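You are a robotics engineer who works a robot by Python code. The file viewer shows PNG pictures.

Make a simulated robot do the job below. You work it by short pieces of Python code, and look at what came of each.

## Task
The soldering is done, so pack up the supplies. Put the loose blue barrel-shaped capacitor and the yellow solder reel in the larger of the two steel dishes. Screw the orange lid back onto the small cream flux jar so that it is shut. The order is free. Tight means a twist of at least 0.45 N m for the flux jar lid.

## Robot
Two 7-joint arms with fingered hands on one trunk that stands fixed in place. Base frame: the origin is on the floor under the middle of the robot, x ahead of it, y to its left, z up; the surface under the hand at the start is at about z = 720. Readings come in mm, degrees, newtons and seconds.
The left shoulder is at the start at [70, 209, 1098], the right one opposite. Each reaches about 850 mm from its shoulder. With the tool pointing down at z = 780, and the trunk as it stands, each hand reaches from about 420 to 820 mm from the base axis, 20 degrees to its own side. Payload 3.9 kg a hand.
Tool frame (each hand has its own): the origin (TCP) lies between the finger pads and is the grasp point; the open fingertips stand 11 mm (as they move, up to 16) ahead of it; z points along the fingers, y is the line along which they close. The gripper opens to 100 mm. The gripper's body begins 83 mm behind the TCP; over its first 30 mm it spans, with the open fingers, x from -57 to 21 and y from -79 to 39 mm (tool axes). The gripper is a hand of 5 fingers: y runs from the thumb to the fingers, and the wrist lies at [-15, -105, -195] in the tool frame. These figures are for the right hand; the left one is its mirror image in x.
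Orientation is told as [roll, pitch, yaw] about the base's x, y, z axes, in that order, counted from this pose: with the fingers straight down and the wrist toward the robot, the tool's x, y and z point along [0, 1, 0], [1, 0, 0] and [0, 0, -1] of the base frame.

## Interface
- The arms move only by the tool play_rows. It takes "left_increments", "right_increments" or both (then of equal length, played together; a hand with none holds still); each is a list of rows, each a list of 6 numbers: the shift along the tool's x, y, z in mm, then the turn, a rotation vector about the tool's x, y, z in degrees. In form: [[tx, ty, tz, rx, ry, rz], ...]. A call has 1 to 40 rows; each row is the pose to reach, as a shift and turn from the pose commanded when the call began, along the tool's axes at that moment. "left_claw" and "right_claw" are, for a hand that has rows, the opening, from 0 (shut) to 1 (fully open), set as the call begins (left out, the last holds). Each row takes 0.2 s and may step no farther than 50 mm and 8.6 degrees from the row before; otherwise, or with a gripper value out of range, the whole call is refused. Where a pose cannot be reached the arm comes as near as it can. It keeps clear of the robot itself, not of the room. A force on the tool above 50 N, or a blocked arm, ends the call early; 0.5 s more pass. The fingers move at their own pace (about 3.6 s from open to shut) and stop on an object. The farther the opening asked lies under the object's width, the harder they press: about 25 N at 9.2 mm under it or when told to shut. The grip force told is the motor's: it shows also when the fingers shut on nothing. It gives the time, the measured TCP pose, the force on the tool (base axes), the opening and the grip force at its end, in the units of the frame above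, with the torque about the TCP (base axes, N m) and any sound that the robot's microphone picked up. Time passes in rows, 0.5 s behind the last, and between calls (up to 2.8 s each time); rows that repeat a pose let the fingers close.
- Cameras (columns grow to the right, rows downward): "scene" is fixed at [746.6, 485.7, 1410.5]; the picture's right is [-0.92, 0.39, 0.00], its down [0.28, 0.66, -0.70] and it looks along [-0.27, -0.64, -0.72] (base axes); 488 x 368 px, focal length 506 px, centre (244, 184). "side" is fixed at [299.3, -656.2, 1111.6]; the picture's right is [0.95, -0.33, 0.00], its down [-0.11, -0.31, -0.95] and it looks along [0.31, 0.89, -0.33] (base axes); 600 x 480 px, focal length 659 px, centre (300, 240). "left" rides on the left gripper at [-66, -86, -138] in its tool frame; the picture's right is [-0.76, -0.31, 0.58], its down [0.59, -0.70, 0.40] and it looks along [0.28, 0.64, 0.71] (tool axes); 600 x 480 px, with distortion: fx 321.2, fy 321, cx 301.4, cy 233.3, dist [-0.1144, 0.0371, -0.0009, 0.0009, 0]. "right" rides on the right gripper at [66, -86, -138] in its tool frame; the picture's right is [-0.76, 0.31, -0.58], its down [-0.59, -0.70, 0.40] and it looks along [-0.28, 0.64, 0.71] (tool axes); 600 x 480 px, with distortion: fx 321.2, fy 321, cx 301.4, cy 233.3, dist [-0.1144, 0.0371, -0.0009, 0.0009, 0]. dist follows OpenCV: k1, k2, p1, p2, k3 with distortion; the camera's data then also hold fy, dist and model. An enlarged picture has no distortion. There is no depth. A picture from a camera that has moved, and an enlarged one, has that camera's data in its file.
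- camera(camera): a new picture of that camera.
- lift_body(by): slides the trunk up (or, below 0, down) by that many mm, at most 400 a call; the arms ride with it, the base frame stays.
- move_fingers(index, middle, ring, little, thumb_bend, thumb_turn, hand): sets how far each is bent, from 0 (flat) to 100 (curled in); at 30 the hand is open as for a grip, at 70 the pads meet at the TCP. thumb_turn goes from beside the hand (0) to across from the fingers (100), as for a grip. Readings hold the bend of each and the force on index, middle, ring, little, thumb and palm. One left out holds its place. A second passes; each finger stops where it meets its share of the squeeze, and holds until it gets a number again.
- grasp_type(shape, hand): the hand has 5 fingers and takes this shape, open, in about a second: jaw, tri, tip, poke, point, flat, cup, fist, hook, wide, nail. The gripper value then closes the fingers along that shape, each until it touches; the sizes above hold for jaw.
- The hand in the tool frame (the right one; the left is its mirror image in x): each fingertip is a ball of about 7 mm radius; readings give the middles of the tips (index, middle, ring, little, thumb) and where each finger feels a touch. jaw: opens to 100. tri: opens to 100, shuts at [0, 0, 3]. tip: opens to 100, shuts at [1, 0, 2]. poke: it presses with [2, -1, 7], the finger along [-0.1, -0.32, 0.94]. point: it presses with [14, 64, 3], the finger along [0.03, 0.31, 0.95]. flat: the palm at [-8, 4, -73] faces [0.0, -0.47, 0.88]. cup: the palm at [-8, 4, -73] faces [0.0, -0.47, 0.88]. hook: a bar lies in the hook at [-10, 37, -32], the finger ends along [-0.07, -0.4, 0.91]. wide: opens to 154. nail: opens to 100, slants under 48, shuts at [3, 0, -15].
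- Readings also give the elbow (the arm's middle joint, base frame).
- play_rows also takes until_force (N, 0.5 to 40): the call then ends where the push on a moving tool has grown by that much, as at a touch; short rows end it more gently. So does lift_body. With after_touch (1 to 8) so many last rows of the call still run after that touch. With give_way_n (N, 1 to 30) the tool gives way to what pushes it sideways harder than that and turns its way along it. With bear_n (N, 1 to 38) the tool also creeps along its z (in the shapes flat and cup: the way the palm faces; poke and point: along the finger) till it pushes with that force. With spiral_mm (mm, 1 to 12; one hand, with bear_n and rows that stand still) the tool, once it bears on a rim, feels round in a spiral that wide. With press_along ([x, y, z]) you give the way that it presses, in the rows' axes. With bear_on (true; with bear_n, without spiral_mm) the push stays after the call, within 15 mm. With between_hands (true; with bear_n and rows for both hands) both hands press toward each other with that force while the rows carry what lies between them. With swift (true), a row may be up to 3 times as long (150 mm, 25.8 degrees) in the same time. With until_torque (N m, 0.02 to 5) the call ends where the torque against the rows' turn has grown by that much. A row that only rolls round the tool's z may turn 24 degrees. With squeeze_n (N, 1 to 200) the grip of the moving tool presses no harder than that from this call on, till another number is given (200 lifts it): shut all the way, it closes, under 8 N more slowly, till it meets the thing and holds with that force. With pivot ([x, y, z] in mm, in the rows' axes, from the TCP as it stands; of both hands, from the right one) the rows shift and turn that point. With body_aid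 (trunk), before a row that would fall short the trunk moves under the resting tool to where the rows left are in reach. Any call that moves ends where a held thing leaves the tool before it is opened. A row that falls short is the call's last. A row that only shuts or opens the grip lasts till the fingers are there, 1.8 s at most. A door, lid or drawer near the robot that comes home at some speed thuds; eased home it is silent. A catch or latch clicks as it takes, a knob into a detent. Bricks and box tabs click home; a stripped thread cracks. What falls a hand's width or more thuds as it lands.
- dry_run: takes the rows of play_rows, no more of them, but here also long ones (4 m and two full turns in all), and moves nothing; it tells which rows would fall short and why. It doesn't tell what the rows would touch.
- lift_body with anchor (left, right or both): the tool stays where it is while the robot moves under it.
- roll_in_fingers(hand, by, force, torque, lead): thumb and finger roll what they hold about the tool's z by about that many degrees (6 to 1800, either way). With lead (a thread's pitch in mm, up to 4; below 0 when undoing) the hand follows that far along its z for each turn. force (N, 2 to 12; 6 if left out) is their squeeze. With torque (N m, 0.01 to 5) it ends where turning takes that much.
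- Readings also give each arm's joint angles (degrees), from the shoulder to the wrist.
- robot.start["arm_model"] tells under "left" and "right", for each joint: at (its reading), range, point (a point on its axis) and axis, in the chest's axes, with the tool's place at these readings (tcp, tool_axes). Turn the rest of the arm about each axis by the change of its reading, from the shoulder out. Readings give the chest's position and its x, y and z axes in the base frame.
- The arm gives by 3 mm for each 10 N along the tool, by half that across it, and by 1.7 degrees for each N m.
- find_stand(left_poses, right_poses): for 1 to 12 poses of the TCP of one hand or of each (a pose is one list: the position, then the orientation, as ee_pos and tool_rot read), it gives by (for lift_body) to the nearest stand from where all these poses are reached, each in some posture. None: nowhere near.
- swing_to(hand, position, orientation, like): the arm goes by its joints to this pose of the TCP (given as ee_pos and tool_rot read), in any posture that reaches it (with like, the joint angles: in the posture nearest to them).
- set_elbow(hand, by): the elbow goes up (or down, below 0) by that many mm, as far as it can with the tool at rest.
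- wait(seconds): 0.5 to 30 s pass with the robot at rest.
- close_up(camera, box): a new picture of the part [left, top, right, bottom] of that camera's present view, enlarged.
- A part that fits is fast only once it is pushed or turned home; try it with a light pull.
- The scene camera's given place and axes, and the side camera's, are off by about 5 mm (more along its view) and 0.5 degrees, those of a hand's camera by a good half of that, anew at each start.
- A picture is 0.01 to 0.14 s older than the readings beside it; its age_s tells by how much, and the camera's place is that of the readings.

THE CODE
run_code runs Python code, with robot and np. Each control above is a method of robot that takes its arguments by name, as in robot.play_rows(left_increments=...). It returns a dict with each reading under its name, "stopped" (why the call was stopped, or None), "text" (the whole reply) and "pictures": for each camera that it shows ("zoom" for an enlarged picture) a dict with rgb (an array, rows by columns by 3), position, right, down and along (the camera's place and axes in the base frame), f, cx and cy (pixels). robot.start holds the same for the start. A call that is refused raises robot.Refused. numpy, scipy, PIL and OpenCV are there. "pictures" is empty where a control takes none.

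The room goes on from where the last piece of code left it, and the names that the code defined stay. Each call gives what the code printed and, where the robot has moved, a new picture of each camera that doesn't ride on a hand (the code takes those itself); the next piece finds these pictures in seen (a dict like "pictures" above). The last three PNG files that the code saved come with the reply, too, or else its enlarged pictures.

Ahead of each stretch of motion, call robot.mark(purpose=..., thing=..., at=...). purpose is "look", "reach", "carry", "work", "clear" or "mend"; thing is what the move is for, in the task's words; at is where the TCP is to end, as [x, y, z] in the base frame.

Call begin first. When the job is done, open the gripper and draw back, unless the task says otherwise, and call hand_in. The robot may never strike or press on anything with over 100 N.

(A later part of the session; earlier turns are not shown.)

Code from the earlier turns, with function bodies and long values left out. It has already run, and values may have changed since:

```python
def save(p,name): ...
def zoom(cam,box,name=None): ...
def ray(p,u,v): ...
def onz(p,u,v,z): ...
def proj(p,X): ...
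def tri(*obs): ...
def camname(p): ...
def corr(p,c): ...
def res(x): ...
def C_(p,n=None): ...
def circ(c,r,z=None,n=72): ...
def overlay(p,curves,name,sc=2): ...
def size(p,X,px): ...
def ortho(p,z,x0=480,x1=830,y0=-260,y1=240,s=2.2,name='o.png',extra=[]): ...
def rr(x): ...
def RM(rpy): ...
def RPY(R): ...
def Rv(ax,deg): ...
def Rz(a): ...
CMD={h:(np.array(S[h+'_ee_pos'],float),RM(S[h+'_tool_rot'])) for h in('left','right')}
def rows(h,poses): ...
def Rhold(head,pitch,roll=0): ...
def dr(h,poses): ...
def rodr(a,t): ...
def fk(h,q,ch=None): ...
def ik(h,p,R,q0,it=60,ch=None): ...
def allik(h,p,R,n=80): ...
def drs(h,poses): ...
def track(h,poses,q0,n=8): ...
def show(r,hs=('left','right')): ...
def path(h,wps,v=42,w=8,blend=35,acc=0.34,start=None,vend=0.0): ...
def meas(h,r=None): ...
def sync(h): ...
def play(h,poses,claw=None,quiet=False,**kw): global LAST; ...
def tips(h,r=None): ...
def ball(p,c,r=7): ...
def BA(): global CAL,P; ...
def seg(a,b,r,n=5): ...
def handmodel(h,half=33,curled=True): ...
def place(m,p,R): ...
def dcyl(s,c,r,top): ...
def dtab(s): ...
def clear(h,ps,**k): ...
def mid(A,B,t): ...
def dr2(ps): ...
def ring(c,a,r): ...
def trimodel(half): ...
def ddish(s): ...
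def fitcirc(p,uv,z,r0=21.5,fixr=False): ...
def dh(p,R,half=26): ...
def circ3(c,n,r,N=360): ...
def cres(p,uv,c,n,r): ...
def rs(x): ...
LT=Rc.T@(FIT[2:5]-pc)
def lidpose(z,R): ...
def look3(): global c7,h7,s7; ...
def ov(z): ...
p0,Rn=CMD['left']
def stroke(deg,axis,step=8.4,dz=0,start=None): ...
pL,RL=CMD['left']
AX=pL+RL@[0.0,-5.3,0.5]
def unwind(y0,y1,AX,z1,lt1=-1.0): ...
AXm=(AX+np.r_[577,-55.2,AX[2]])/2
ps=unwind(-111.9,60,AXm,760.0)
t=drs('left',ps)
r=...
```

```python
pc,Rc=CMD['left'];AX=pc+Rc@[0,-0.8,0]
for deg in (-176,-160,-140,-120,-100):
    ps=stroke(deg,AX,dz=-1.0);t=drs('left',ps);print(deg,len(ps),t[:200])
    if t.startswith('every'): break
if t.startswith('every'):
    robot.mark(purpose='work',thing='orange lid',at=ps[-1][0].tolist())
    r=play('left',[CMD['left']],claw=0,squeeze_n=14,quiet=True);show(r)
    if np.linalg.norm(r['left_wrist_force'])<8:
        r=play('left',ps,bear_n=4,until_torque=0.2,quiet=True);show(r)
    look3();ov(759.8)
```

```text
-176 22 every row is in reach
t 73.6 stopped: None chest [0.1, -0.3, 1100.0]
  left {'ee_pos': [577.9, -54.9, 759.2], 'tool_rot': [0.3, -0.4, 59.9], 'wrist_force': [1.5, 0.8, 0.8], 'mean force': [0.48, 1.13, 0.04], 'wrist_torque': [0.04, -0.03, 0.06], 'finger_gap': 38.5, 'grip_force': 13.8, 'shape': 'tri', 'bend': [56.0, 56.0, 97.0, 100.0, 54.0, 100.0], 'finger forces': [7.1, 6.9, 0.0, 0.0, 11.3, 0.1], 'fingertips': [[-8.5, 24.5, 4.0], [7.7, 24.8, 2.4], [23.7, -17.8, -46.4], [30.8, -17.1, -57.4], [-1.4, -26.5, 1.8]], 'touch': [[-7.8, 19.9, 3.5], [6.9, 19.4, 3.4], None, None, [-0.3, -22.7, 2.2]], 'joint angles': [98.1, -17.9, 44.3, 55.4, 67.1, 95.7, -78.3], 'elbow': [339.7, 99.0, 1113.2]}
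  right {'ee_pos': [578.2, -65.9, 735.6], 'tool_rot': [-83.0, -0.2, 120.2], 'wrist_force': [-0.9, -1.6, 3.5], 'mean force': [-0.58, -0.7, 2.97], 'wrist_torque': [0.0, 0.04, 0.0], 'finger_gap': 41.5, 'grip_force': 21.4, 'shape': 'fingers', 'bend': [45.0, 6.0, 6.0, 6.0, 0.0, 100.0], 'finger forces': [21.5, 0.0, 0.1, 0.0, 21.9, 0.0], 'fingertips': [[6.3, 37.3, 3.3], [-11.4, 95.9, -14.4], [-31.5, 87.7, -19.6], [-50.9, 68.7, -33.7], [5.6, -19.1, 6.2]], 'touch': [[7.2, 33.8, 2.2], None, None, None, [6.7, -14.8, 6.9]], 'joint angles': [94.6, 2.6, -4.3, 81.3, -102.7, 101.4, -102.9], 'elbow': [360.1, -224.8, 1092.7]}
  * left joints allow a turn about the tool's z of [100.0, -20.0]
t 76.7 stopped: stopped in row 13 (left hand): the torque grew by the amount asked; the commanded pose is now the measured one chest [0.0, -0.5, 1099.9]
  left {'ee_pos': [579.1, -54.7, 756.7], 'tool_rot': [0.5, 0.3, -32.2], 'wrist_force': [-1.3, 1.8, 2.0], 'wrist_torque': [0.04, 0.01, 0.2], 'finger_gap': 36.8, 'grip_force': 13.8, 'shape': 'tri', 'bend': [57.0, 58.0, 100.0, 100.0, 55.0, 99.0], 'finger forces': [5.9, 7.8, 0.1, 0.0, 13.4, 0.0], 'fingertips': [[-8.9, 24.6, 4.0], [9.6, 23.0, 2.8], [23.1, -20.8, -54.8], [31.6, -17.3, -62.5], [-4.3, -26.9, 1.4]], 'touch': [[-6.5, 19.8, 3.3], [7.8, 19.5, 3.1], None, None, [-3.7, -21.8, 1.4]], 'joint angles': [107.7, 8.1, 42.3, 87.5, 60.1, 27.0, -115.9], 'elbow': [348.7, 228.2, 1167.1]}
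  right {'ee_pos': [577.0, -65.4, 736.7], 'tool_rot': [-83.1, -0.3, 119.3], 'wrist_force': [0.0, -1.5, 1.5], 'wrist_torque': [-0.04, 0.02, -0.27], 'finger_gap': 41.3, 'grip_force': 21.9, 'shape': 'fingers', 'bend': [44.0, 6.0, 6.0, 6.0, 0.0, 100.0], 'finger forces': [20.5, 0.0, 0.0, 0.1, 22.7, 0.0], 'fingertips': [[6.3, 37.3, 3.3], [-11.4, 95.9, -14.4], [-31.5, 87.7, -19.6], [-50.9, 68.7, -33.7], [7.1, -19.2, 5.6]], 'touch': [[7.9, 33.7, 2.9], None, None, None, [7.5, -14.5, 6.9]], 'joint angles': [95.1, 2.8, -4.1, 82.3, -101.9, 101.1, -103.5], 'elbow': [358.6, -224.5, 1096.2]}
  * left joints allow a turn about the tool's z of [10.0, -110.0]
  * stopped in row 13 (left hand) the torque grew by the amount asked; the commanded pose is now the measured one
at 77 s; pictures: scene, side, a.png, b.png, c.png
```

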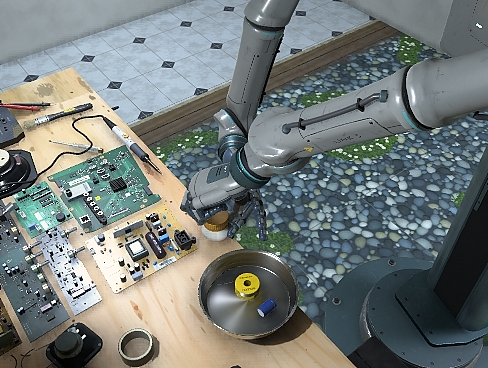

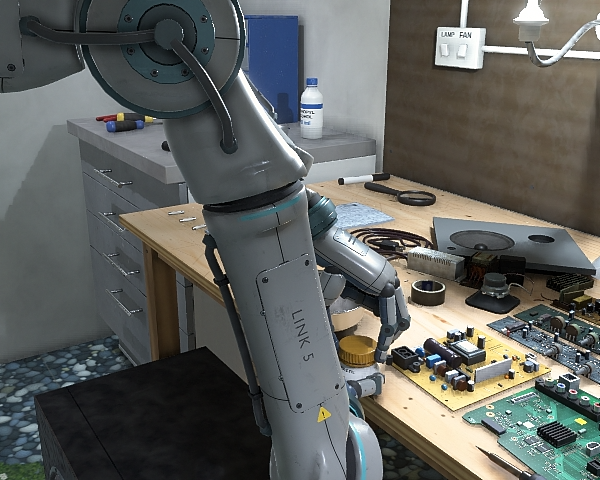

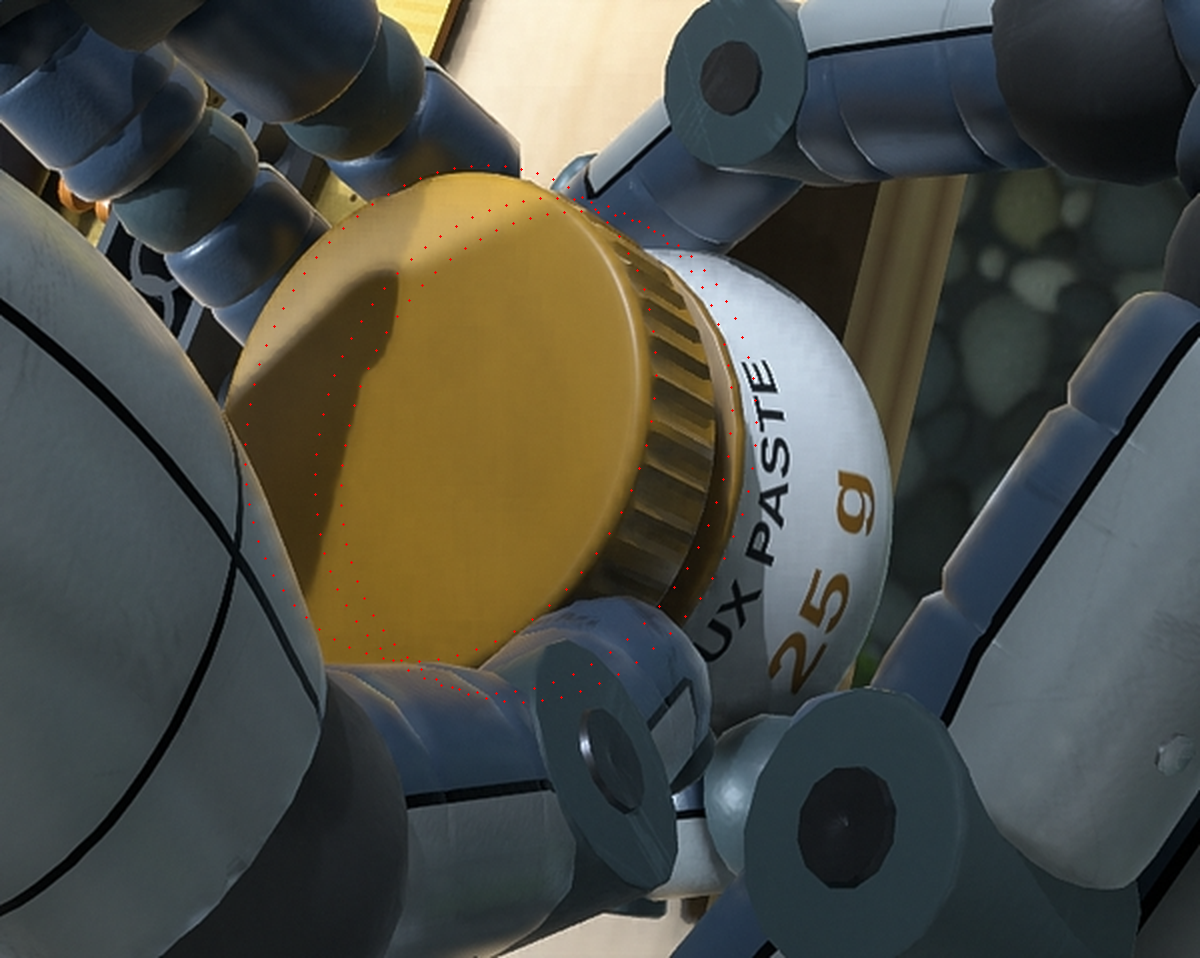

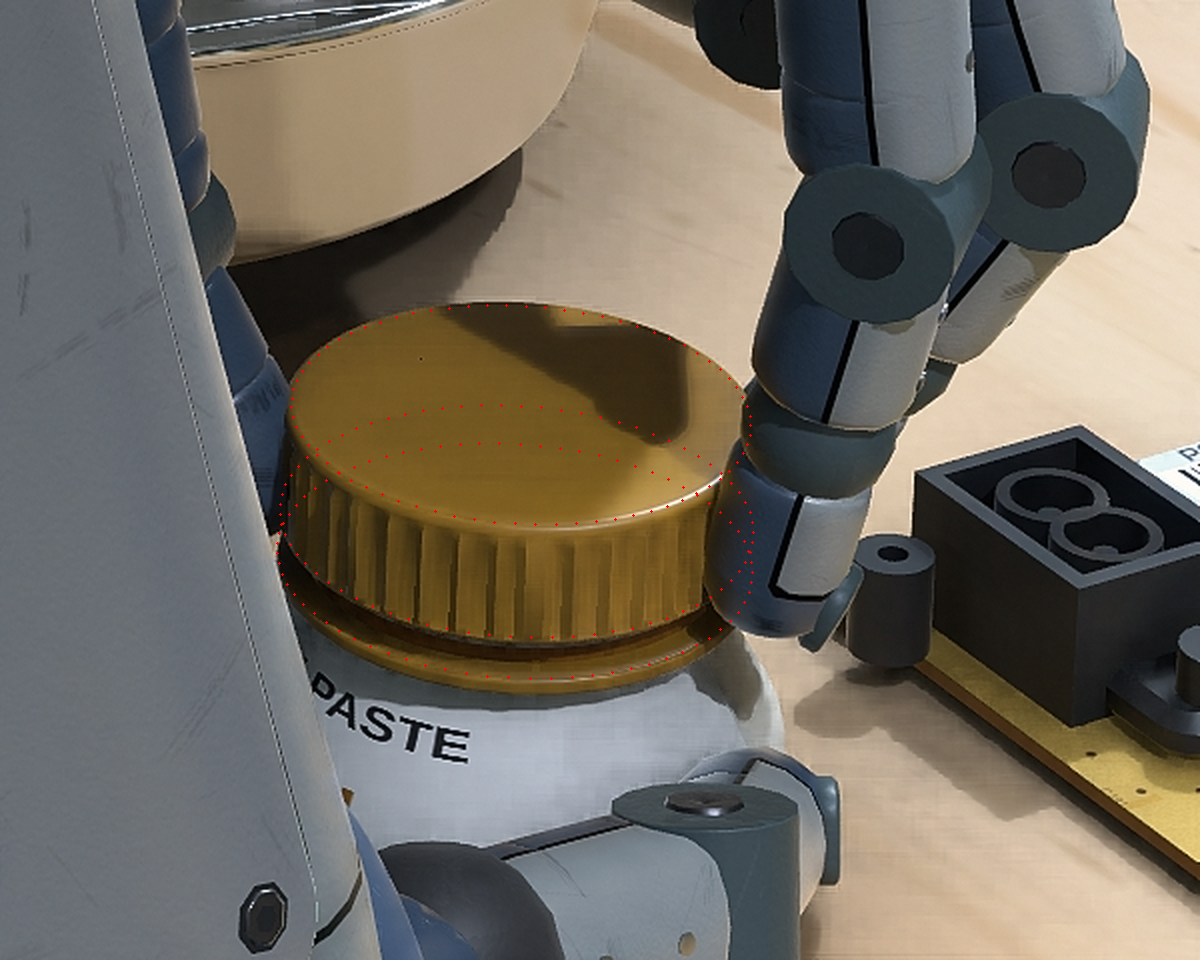

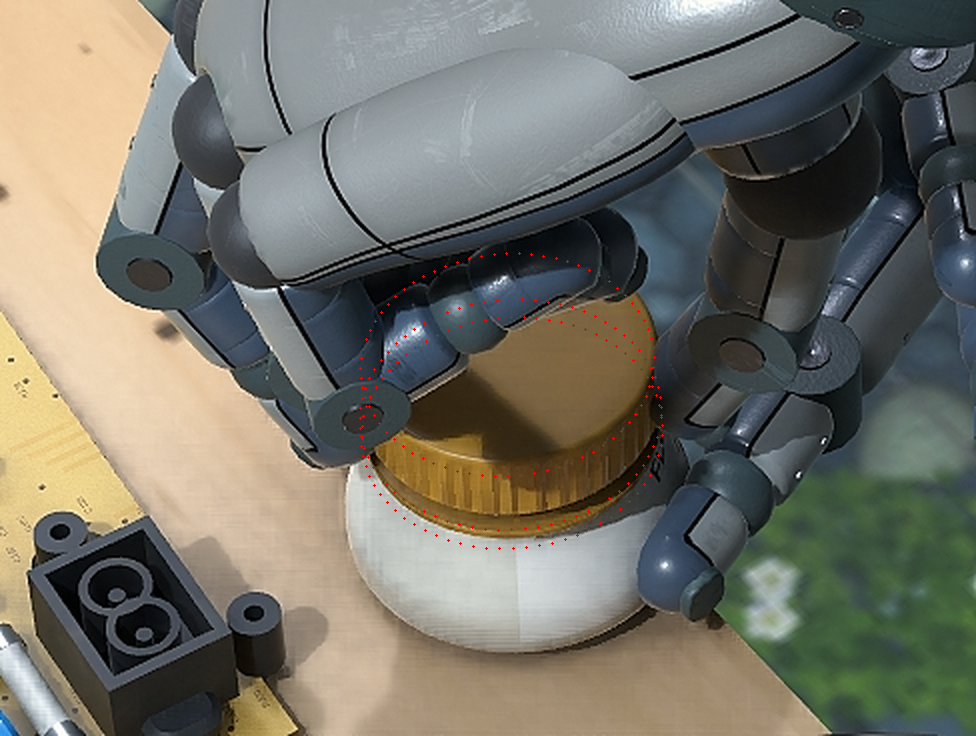

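```python
sync('left');pc,Rc=CMD['left'];AX=pc+Rc@[-1.0,-1.5,0]
ps=[CMD['left']]*3+stroke(-30,AX,step=1.5)
print(len(ps),drs('left',ps))
robot.mark(purpose='work',thing='orange lid',at=ps[-1][0].tolist())
r=play('left',ps,claw=0,squeeze_n=30,bear_n=5,until_torque=0.36,quiet=True);show(r)
look3()
```

```text
24 every row is in reach
t 83.2 stopped: None chest [-1.6, 0.5, 1100.1]
  left {'ee_pos': [580.4, -55.0, 758.2], 'tool_rot': [1.1, 0.2, -52.4], 'wrist_force': [2.4, 3.5, 4.2], 'wrist_torque': [0.0, 0.03, 0.48], 'finger_gap': 31.9, 'grip_force': 25.0, 'shape': 'tri', 'bend': [58.0, 58.0, 100.0, 100.0, 55.0, 100.0], 'finger forces': [11.3, 16.3, 0.1, 0.1, 24.1, 0.0], 'fingertips': [[-8.8, 21.3, 3.7], [9.0, 22.6, 2.6], [23.1, -20.8, -54.8], [31.6, -17.3, -62.5], [-0.5, -28.1, 3.0]], 'touch': [[-6.9, 19.5, 3.9], [6.7, 18.4, 3.2], None, None, [-1.1, -23.0, 2.9]], 'joint angles': [102.9, 13.2, 46.9, 82.3, 95.3, 19.9, -170.8], 'elbow': [350.9, 251.3, 1141.2]}
  right {'ee_pos': [576.4, -68.3, 737.2], 'tool_rot': [-83.1, -0.4, 119.0], 'wrist_force': [-1.2, -4.5, 5.4], 'wrist_torque': [0.0, 0.03, -0.45], 'finger_gap': 38.7, 'grip_force': 20.9, 'shape': 'fingers', 'bend': [45.0, 6.0, 6.0, 6.0, 0.0, 100.0], 'finger forces': [18.1, 0.0, 0.0, 0.0, 24.2, 0.1], 'fingertips': [[6.2, 37.9, 3.7], [-11.4, 95.9, -14.4], [-31.5, 87.7, -19.6], [-50.9, 68.7, -33.7], [7.2, -16.2, 5.6]], 'touch': [[7.0, 34.0, 4.4], None, None, None, [9.1, -11.9, 6.6]], 'joint angles': [95.2, 2.9, -4.1, 82.6, -101.6, 101.1, -103.7], 'elbow': [363.6, -222.6, 1094.6]}
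  * left hand out of reach, approached as far as the arm can row 18 (row 18: joint 7 at its end (1 is at the shoulder); short by 0.0 mm and 1.0 degrees)
  * left joints allow a turn about the tool's z of [0.0, 0.0]
at 83 s; pictures: scene, side, a.png, b.png, c.png
```

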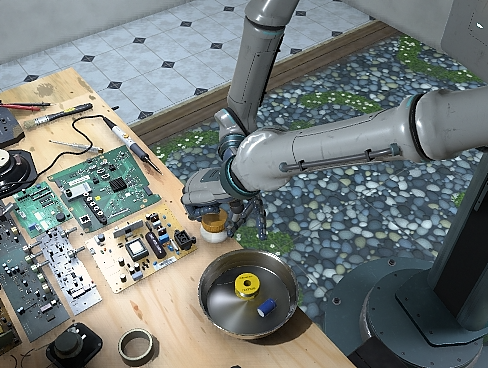

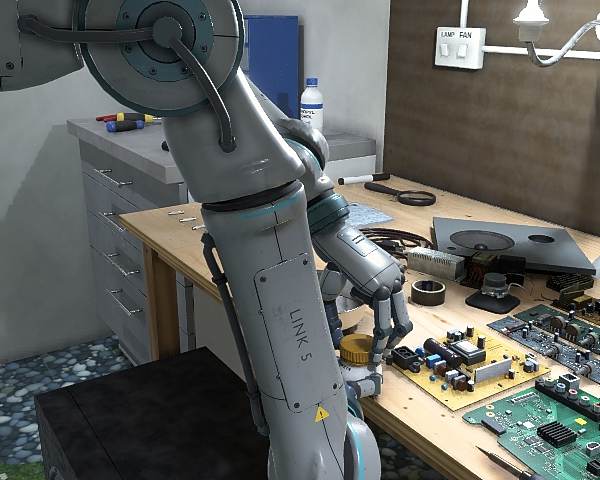

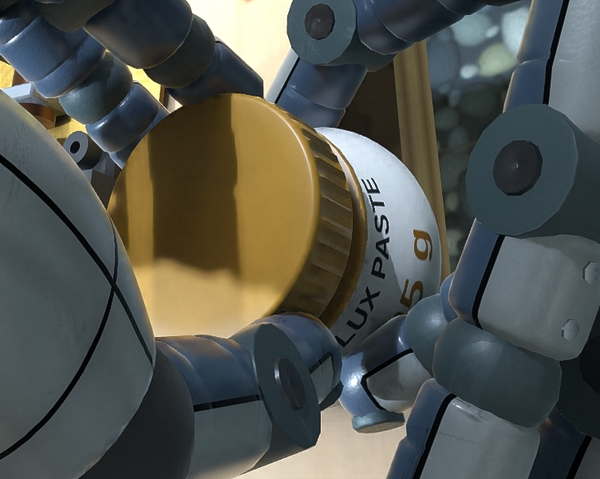

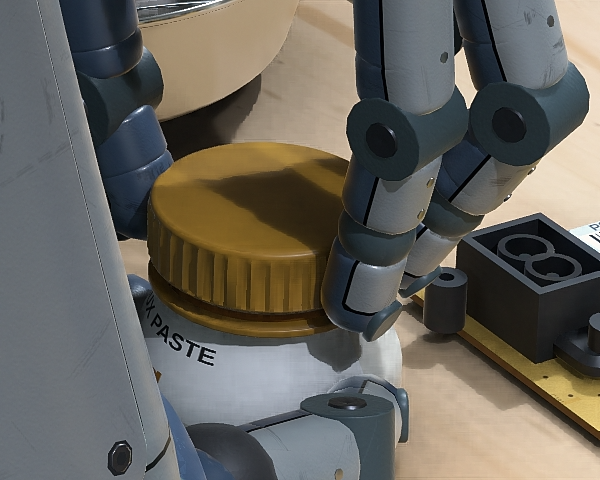

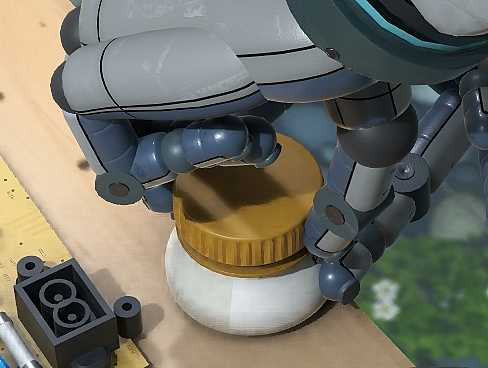

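```python
sync('left');sync('right');pc,Rc=CMD['left'];AX=pc+Rc@[0,-3.5,0];print(AX)
ps=stroke(12,AX,step=1.2,start=CMD['right']);t=drs('right',ps);print(len(ps),t)
if t.startswith('every'):
    robot.mark(purpose='work',thing='flux jar',at=ps[-1][0].tolist())
    r=play('right',ps,until_torque=0.14,quiet=True);show(r)
look3()
```

```text
[578.26 -52.23 758.21]
11 every row is in reach
t 86.1 stopped: stopped in row 8 (right hand): the torque grew by the amount asked; the commanded pose is now the measured one chest [-1.1, 0.3, 1102.7]
  left {'ee_pos': [581.8, -52.8, 757.1], 'tool_rot': [1.0, 0.3, -51.1], 'wrist_force': [-0.5, 0.9, 1.3], 'wrist_torque': [0.03, 0.03, 0.51], 'finger_gap': 31.8, 'grip_force': 24.8, 'shape': 'tri', 'bend': [58.0, 58.0, 100.0, 100.0, 55.0, 100.0], 'finger forces': [11.4, 17.3, 0.0, 0.0, 25.0, 0.0], 'fingertips': [[-9.2, 23.0, 3.5], [7.9, 21.8, 3.2], [23.1, -20.8, -54.8], [31.6, -17.3, -62.5], [-1.8, -26.7, 3.1]], 'touch': [[-6.9, 19.2, 3.5], [6.8, 19.6, 2.8], None, None, [-1.5, -23.0, 1.5]], 'joint angles': [99.8, 15.7, 51.6, 82.4, 86.3, 24.1, -167.5], 'elbow': [353.0, 263.4, 1130.0]}
  right {'ee_pos': [576.8, -68.7, 737.3], 'tool_rot': [-82.9, -0.3, 125.3], 'wrist_force': [-1.7, -0.3, 4.3], 'wrist_torque': [-0.01, 0.04, -0.47], 'finger_gap': 38.1, 'grip_force': 21.3, 'shape': 'fingers', 'bend': [45.0, 6.0, 6.0, 6.0, 0.0, 100.0], 'finger forces': [20.0, 0.1, 0.1, 0.0, 23.5, 0.1], 'fingertips': [[6.5, 38.4, 3.6], [-11.4, 95.9, -14.4], [-31.5, 87.7, -19.6], [-50.9, 68.7, -33.7], [8.5, -15.6, 5.5]], 'touch': [[6.7, 34.5, 3.9], None, None, None, [8.4, -11.8, 6.7]], 'joint angles': [93.3, 2.9, -6.0, 76.4, -109.1, 104.1, -100.2], 'elbow': [363.3, -226.2, 1089.2]}
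  * right joints allow a turn about the tool's z of [360.0, -70.0]
  * stopped in row 8 (right hand) the torque grew by the amount asked; the commanded pose is now the measured one
at 86 s; pictures: scene, side, a.png, b.png, c.png
```

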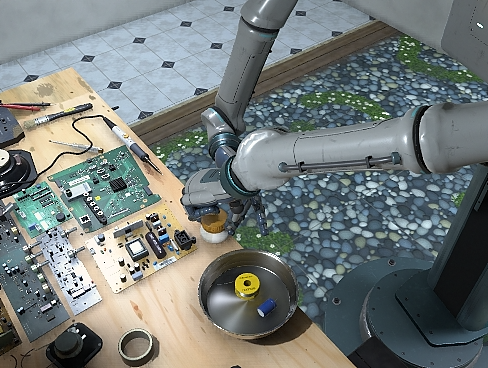

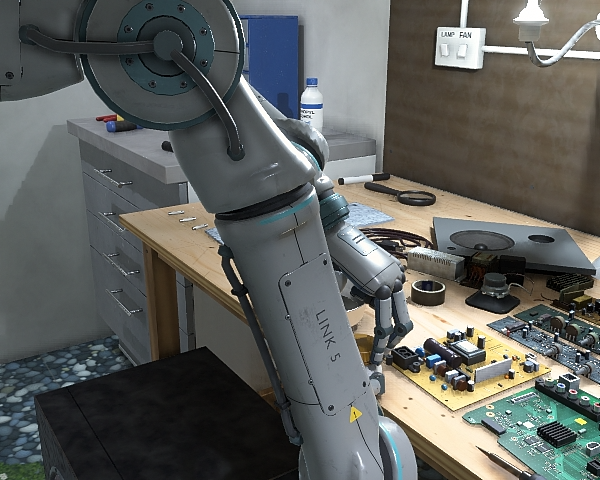

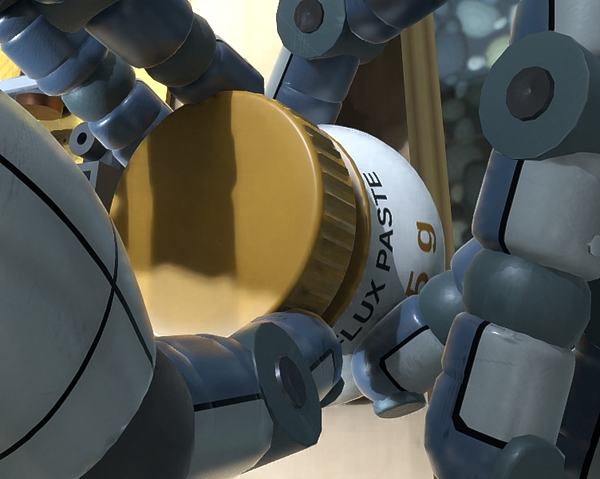

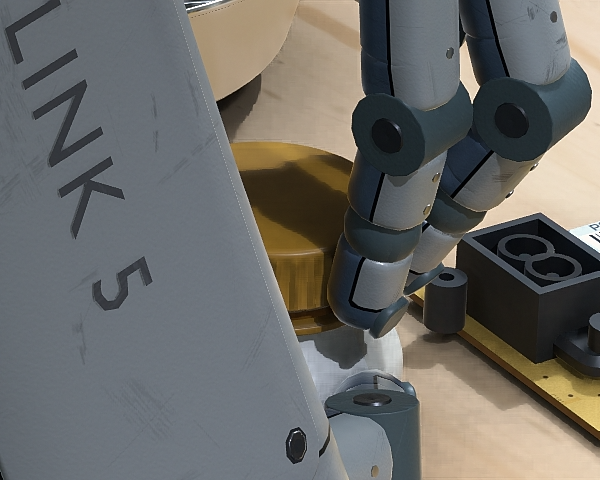

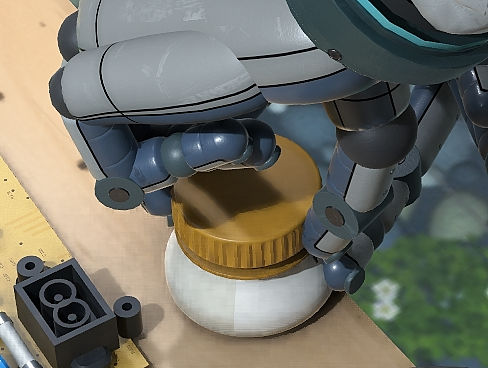

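```python
sync('right');pr,Rr2=CMD['right'];back=pr-Rr2[:,2]*85+[0,0,8]
ps=path('right',[(back,Rr2)],v=26);print(drs('right',ps))
robot.mark(purpose='clear',thing='flux jar',at=back.tolist())
LAST=robot.move_fingers(index=35,thumb_bend=60,thumb_turn=98,hand='right');show(LAST)
if max(LAST['right_finger forces'])<0.5 and LAST['right_finger_gap']>54:
    r=play('right',ps,quiet=True);show(r)
look3()
```

```text
every row is in reach
t 87.3 stopped: None chest [-0.2, 0.0, 1100.3]
  left {'ee_pos': [581.7, -53.6, 756.4], 'tool_rot': [0.9, 0.0, -52.1], 'wrist_force': [0.4, -0.3, 0.8], 'mean force': [0.13, 0.44, 1.36], 'wrist_torque': [-0.04, 0.02, 0.0], 'finger_gap': 31.8, 'grip_force': 19.1, 'shape': 'tri', 'bend': [57.0, 57.0, 100.0, 100.0, 55.0, 100.0], 'finger forces': [10.8, 9.8, 0.0, 0.0, 17.0, 0.0], 'fingertips': [[-8.1, 23.7, 4.6], [7.5, 22.7, 4.0], [23.1, -20.8, -54.8], [31.6, -17.3, -62.5], [-0.2, -27.7, 2.4]], 'touch': [[-5.6, 18.9, 4.2], [6.5, 19.1, 3.3], None, None, [0.2, -22.5, 2.9]], 'joint angles': [99.5, 16.0, 52.1, 82.4, 87.3, 24.1, -169.7], 'elbow': [351.0, 266.6, 1129.2]}
  right {'ee_pos': [577.3, -67.7, 735.2], 'tool_rot': [-82.9, -0.3, 126.3], 'wrist_force': [0.3, 0.0, -0.1], 'mean force': [-1.0, -0.14, 2.94], 'wrist_torque': [-0.01, 0.0, 0.0], 'finger_gap': 80.3, 'grip_force': 0.1, 'shape': 'fingers', 'bend': [39.0, 6.0, 6.0, 6.0, 10.0, 100.0], 'finger forces': [0.0, 0.1, 0.0, 0.1, 0.0, 0.1], 'fingertips': [[6.1, 44.8, 2.0], [-11.4, 95.9, -14.4], [-31.5, 87.7, -19.6], [-50.9, 68.7, -33.7], [6.6, -50.0, 6.0]], 'joint angles': [92.8, 2.9, -6.2, 75.3, -110.1, 104.5, -99.9], 'elbow': [356.8, -226.1, 1084.1]}
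t 89.3 stopped: None chest [-0.2, 0.0, 1100.3]
  left {'ee_pos': [581.7, -53.4, 756.3], 'tool_rot': [0.9, 0.1, -52.1], 'wrist_force': [-0.5, 0.5, 1.9], 'wrist_torque': [0.0, -0.04, 0.01], 'finger_gap': 31.7, 'grip_force': 25.4, 'shape': 'tri', 'bend': [58.0, 57.0, 100.0, 100.0, 55.0, 100.0], 'finger forces': [14.1, 13.6, 0.0, 0.0, 23.8, 0.0], 'fingertips': [[-9.8, 22.5, 3.5], [8.7, 23.1, 4.3], [23.1, -20.8, -54.8], [31.6, -17.3, -62.5], [0.5, -27.4, 2.8]], 'touch': [[-6.4, 19.1, 4.0], [7.2, 19.3, 4.2], None, None, [-0.8, -23.7, 3.5]], 'joint angles': [99.5, 16.0, 52.0, 82.3, 87.3, 24.2, -169.6], 'elbow': [351.0, 266.6, 1129.2]}
  right {'ee_pos': [512.1, -119.5, 753.8], 'tool_rot': [-82.9, -0.3, 126.2], 'wrist_force': [0.0, 0.5, 0.2], 'wrist_torque': [-0.02, -0.01, -0.03], 'finger_gap': 87.4, 'grip_force': 0.1, 'shape': 'fingers', 'bend': [35.0, 6.0, 6.0, 6.0, 12.0, 100.0], 'finger forces': [0.0, 0.1, 0.0, 0.0, 0.1, 0.1], 'fingertips': [[5.8, 49.6, 1.8], [-11.4, 95.9, -14.4], [-31.5, 87.7, -19.6], [-50.9, 68.7, -33.7], [-2.5, -51.9, 5.1]], 'joint angles': [100.0, 10.9, -8.1, 92.1, -120.8, 109.5, -112.5], 'elbow': [353.8, -266.8, 1120.6]}
  * right joints allow a turn about the tool's z of [360.0, -80.0]
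at 89 s; pictures: scene, side, a.png, b.png, c.png
```

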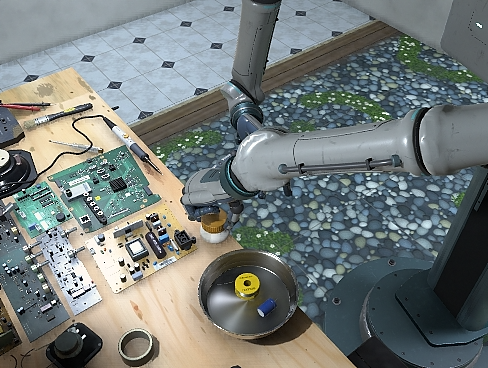

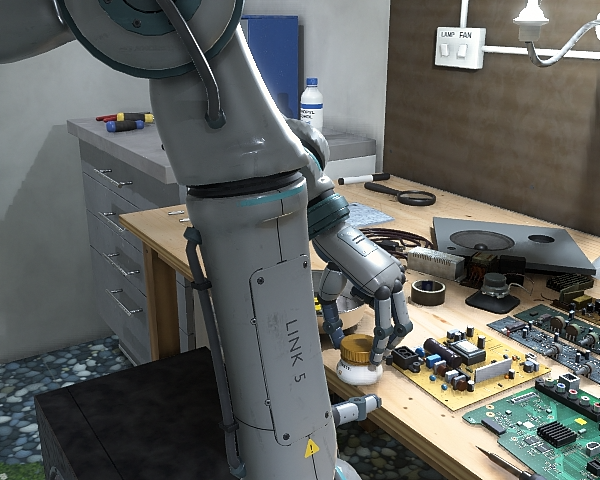

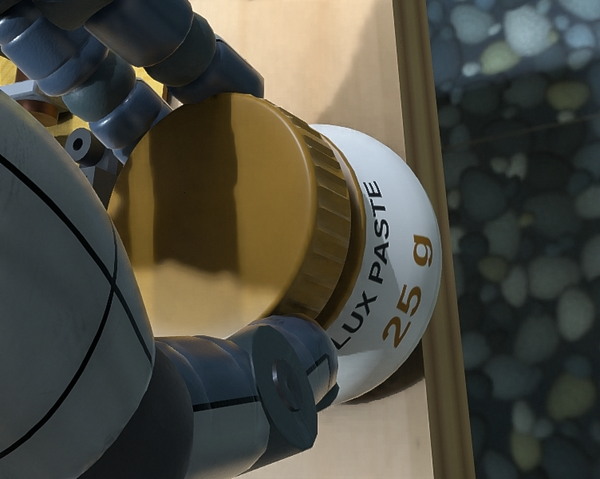

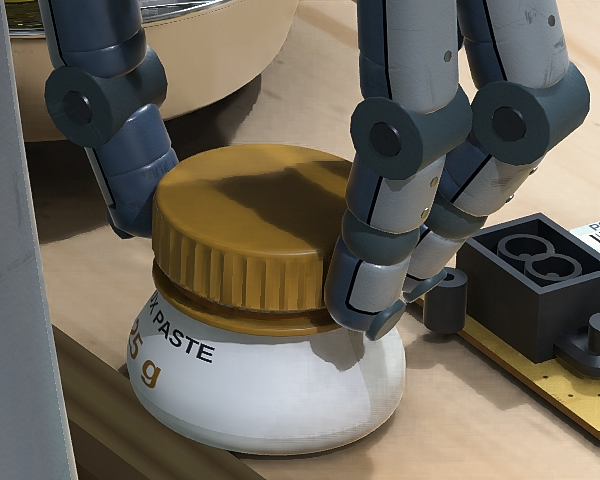

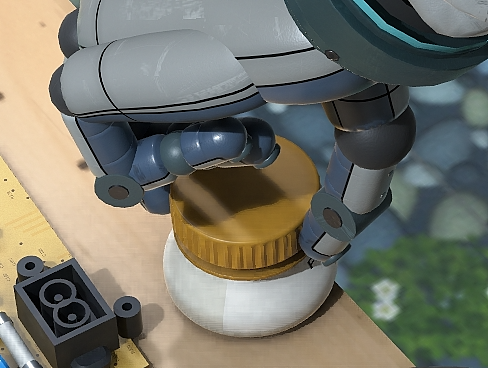

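```python
sync('left');pc,Rc=CMD['left'];end=np.array([545,60,920.])
ps=path('left',[(pc+[0,0,70],Rz(6)@Rc),(end,RM([0,0,-15]))],blend=35,v=36);t=drs('left',ps);print(len(ps),t)
if t.startswith('every'):
    robot.mark(purpose='clear',thing='orange lid',at=end.tolist())
    r=play('left',[CMD['left']],claw=0.58,quiet=True);print(r['left_finger_gap'],r['left_finger forces'])
    if max(r['left_finger forces'])<0.5:
        r=play('left',ps,claw=1.0,quiet=True);show(r)
zoom('side',[315,310,415,390],'a.png');zoom('scene',[110,170,350,368],'b.png');zoom('right',[180,250,330,370],'c.png');
```

```text
10 every row is in reach
58.8 [0.1, 0.0, 0.0, 0.0, 0.0, 0.0]
t 93.1 stopped: None chest [-0.0, 0.1, 1100.3]
  left {'ee_pos': [545.7, 60.0, 920.3], 'tool_rot': [0.0, 0.1, -14.9], 'wrist_force': [-0.5, 0.2, 0.4], 'wrist_torque': [0.01, -0.03, 0.0], 'finger_gap': 100.0, 'grip_force': 0.0, 'shape': 'tri', 'bend': [30.0, 30.0, 94.0, 96.0, 28.0, 98.0], 'finger forces': [0.0, 0.0, 0.0, 0.1, 0.0, 0.1], 'fingertips': [[-8.8, 56.3, 0.9], [9.0, 56.5, 4.3], [23.1, -15.7, -41.0], [33.1, -16.2, -49.4], [0.5, -58.0, 3.4]], 'joint angles': [134.6, 32.1, 43.2, 113.7, 68.0, 46.3, -122.5], 'elbow': [268.0, 346.6, 1264.4]}
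  right {'ee_pos': [512.3, -119.4, 753.6], 'tool_rot': [-82.9, -0.3, 126.2], 'wrist_force': [-0.3, 0.1, 0.3], 'wrist_torque': [0.01, -0.02, -0.01], 'finger_gap': 87.4, 'grip_force': 0.0, 'shape': 'fingers', 'bend': [35.0, 6.0, 6.0, 6.0, 12.0, 100.0], 'finger forces': [0.0, 0.0, 0.0, 0.0, 0.1, 0.1], 'fingertips': [[5.8, 49.6, 1.8], [-11.4, 95.9, -14.4], [-31.5, 87.7, -19.6], [-50.9, 68.7, -33.7], [-2.5, -51.9, 5.1]], 'joint angles': [100.0, 10.9, -8.1, 92.1, -120.8, 109.5, -112.5], 'elbow': [352.8, -269.8, 1121.3]}
  * left joints allow a turn about the tool's z of [20.0, -340.0]
at 93 s; pictures: scene, side, a.png, b.png, c.png
```

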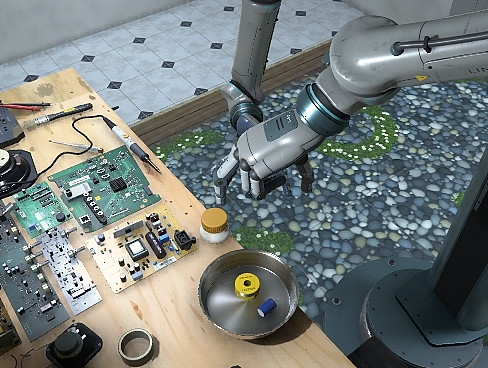

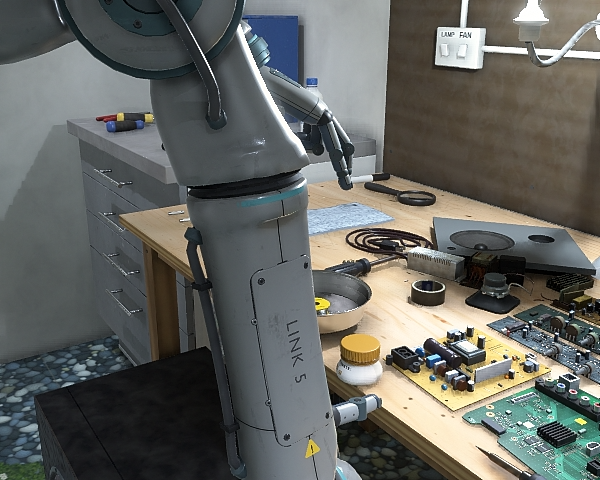

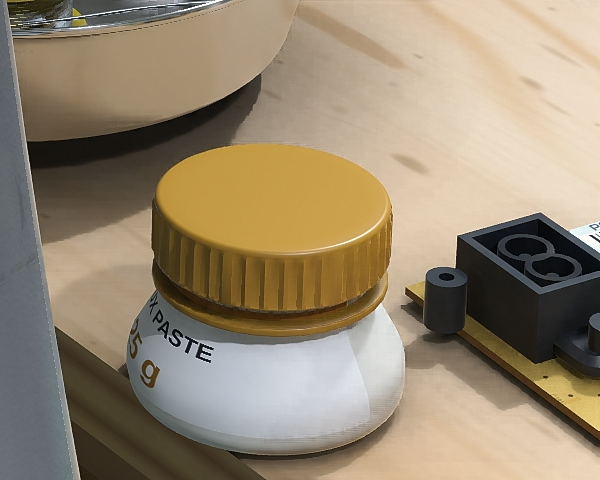

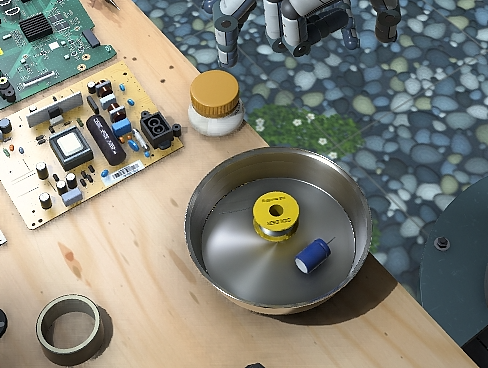

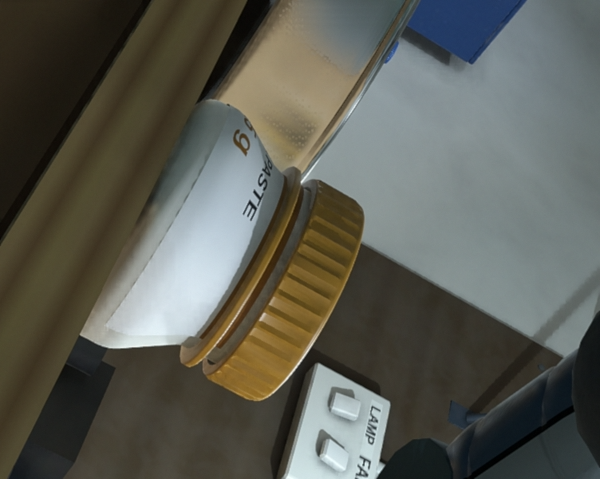

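Request:
hand_in()

```text
Handed in.
```

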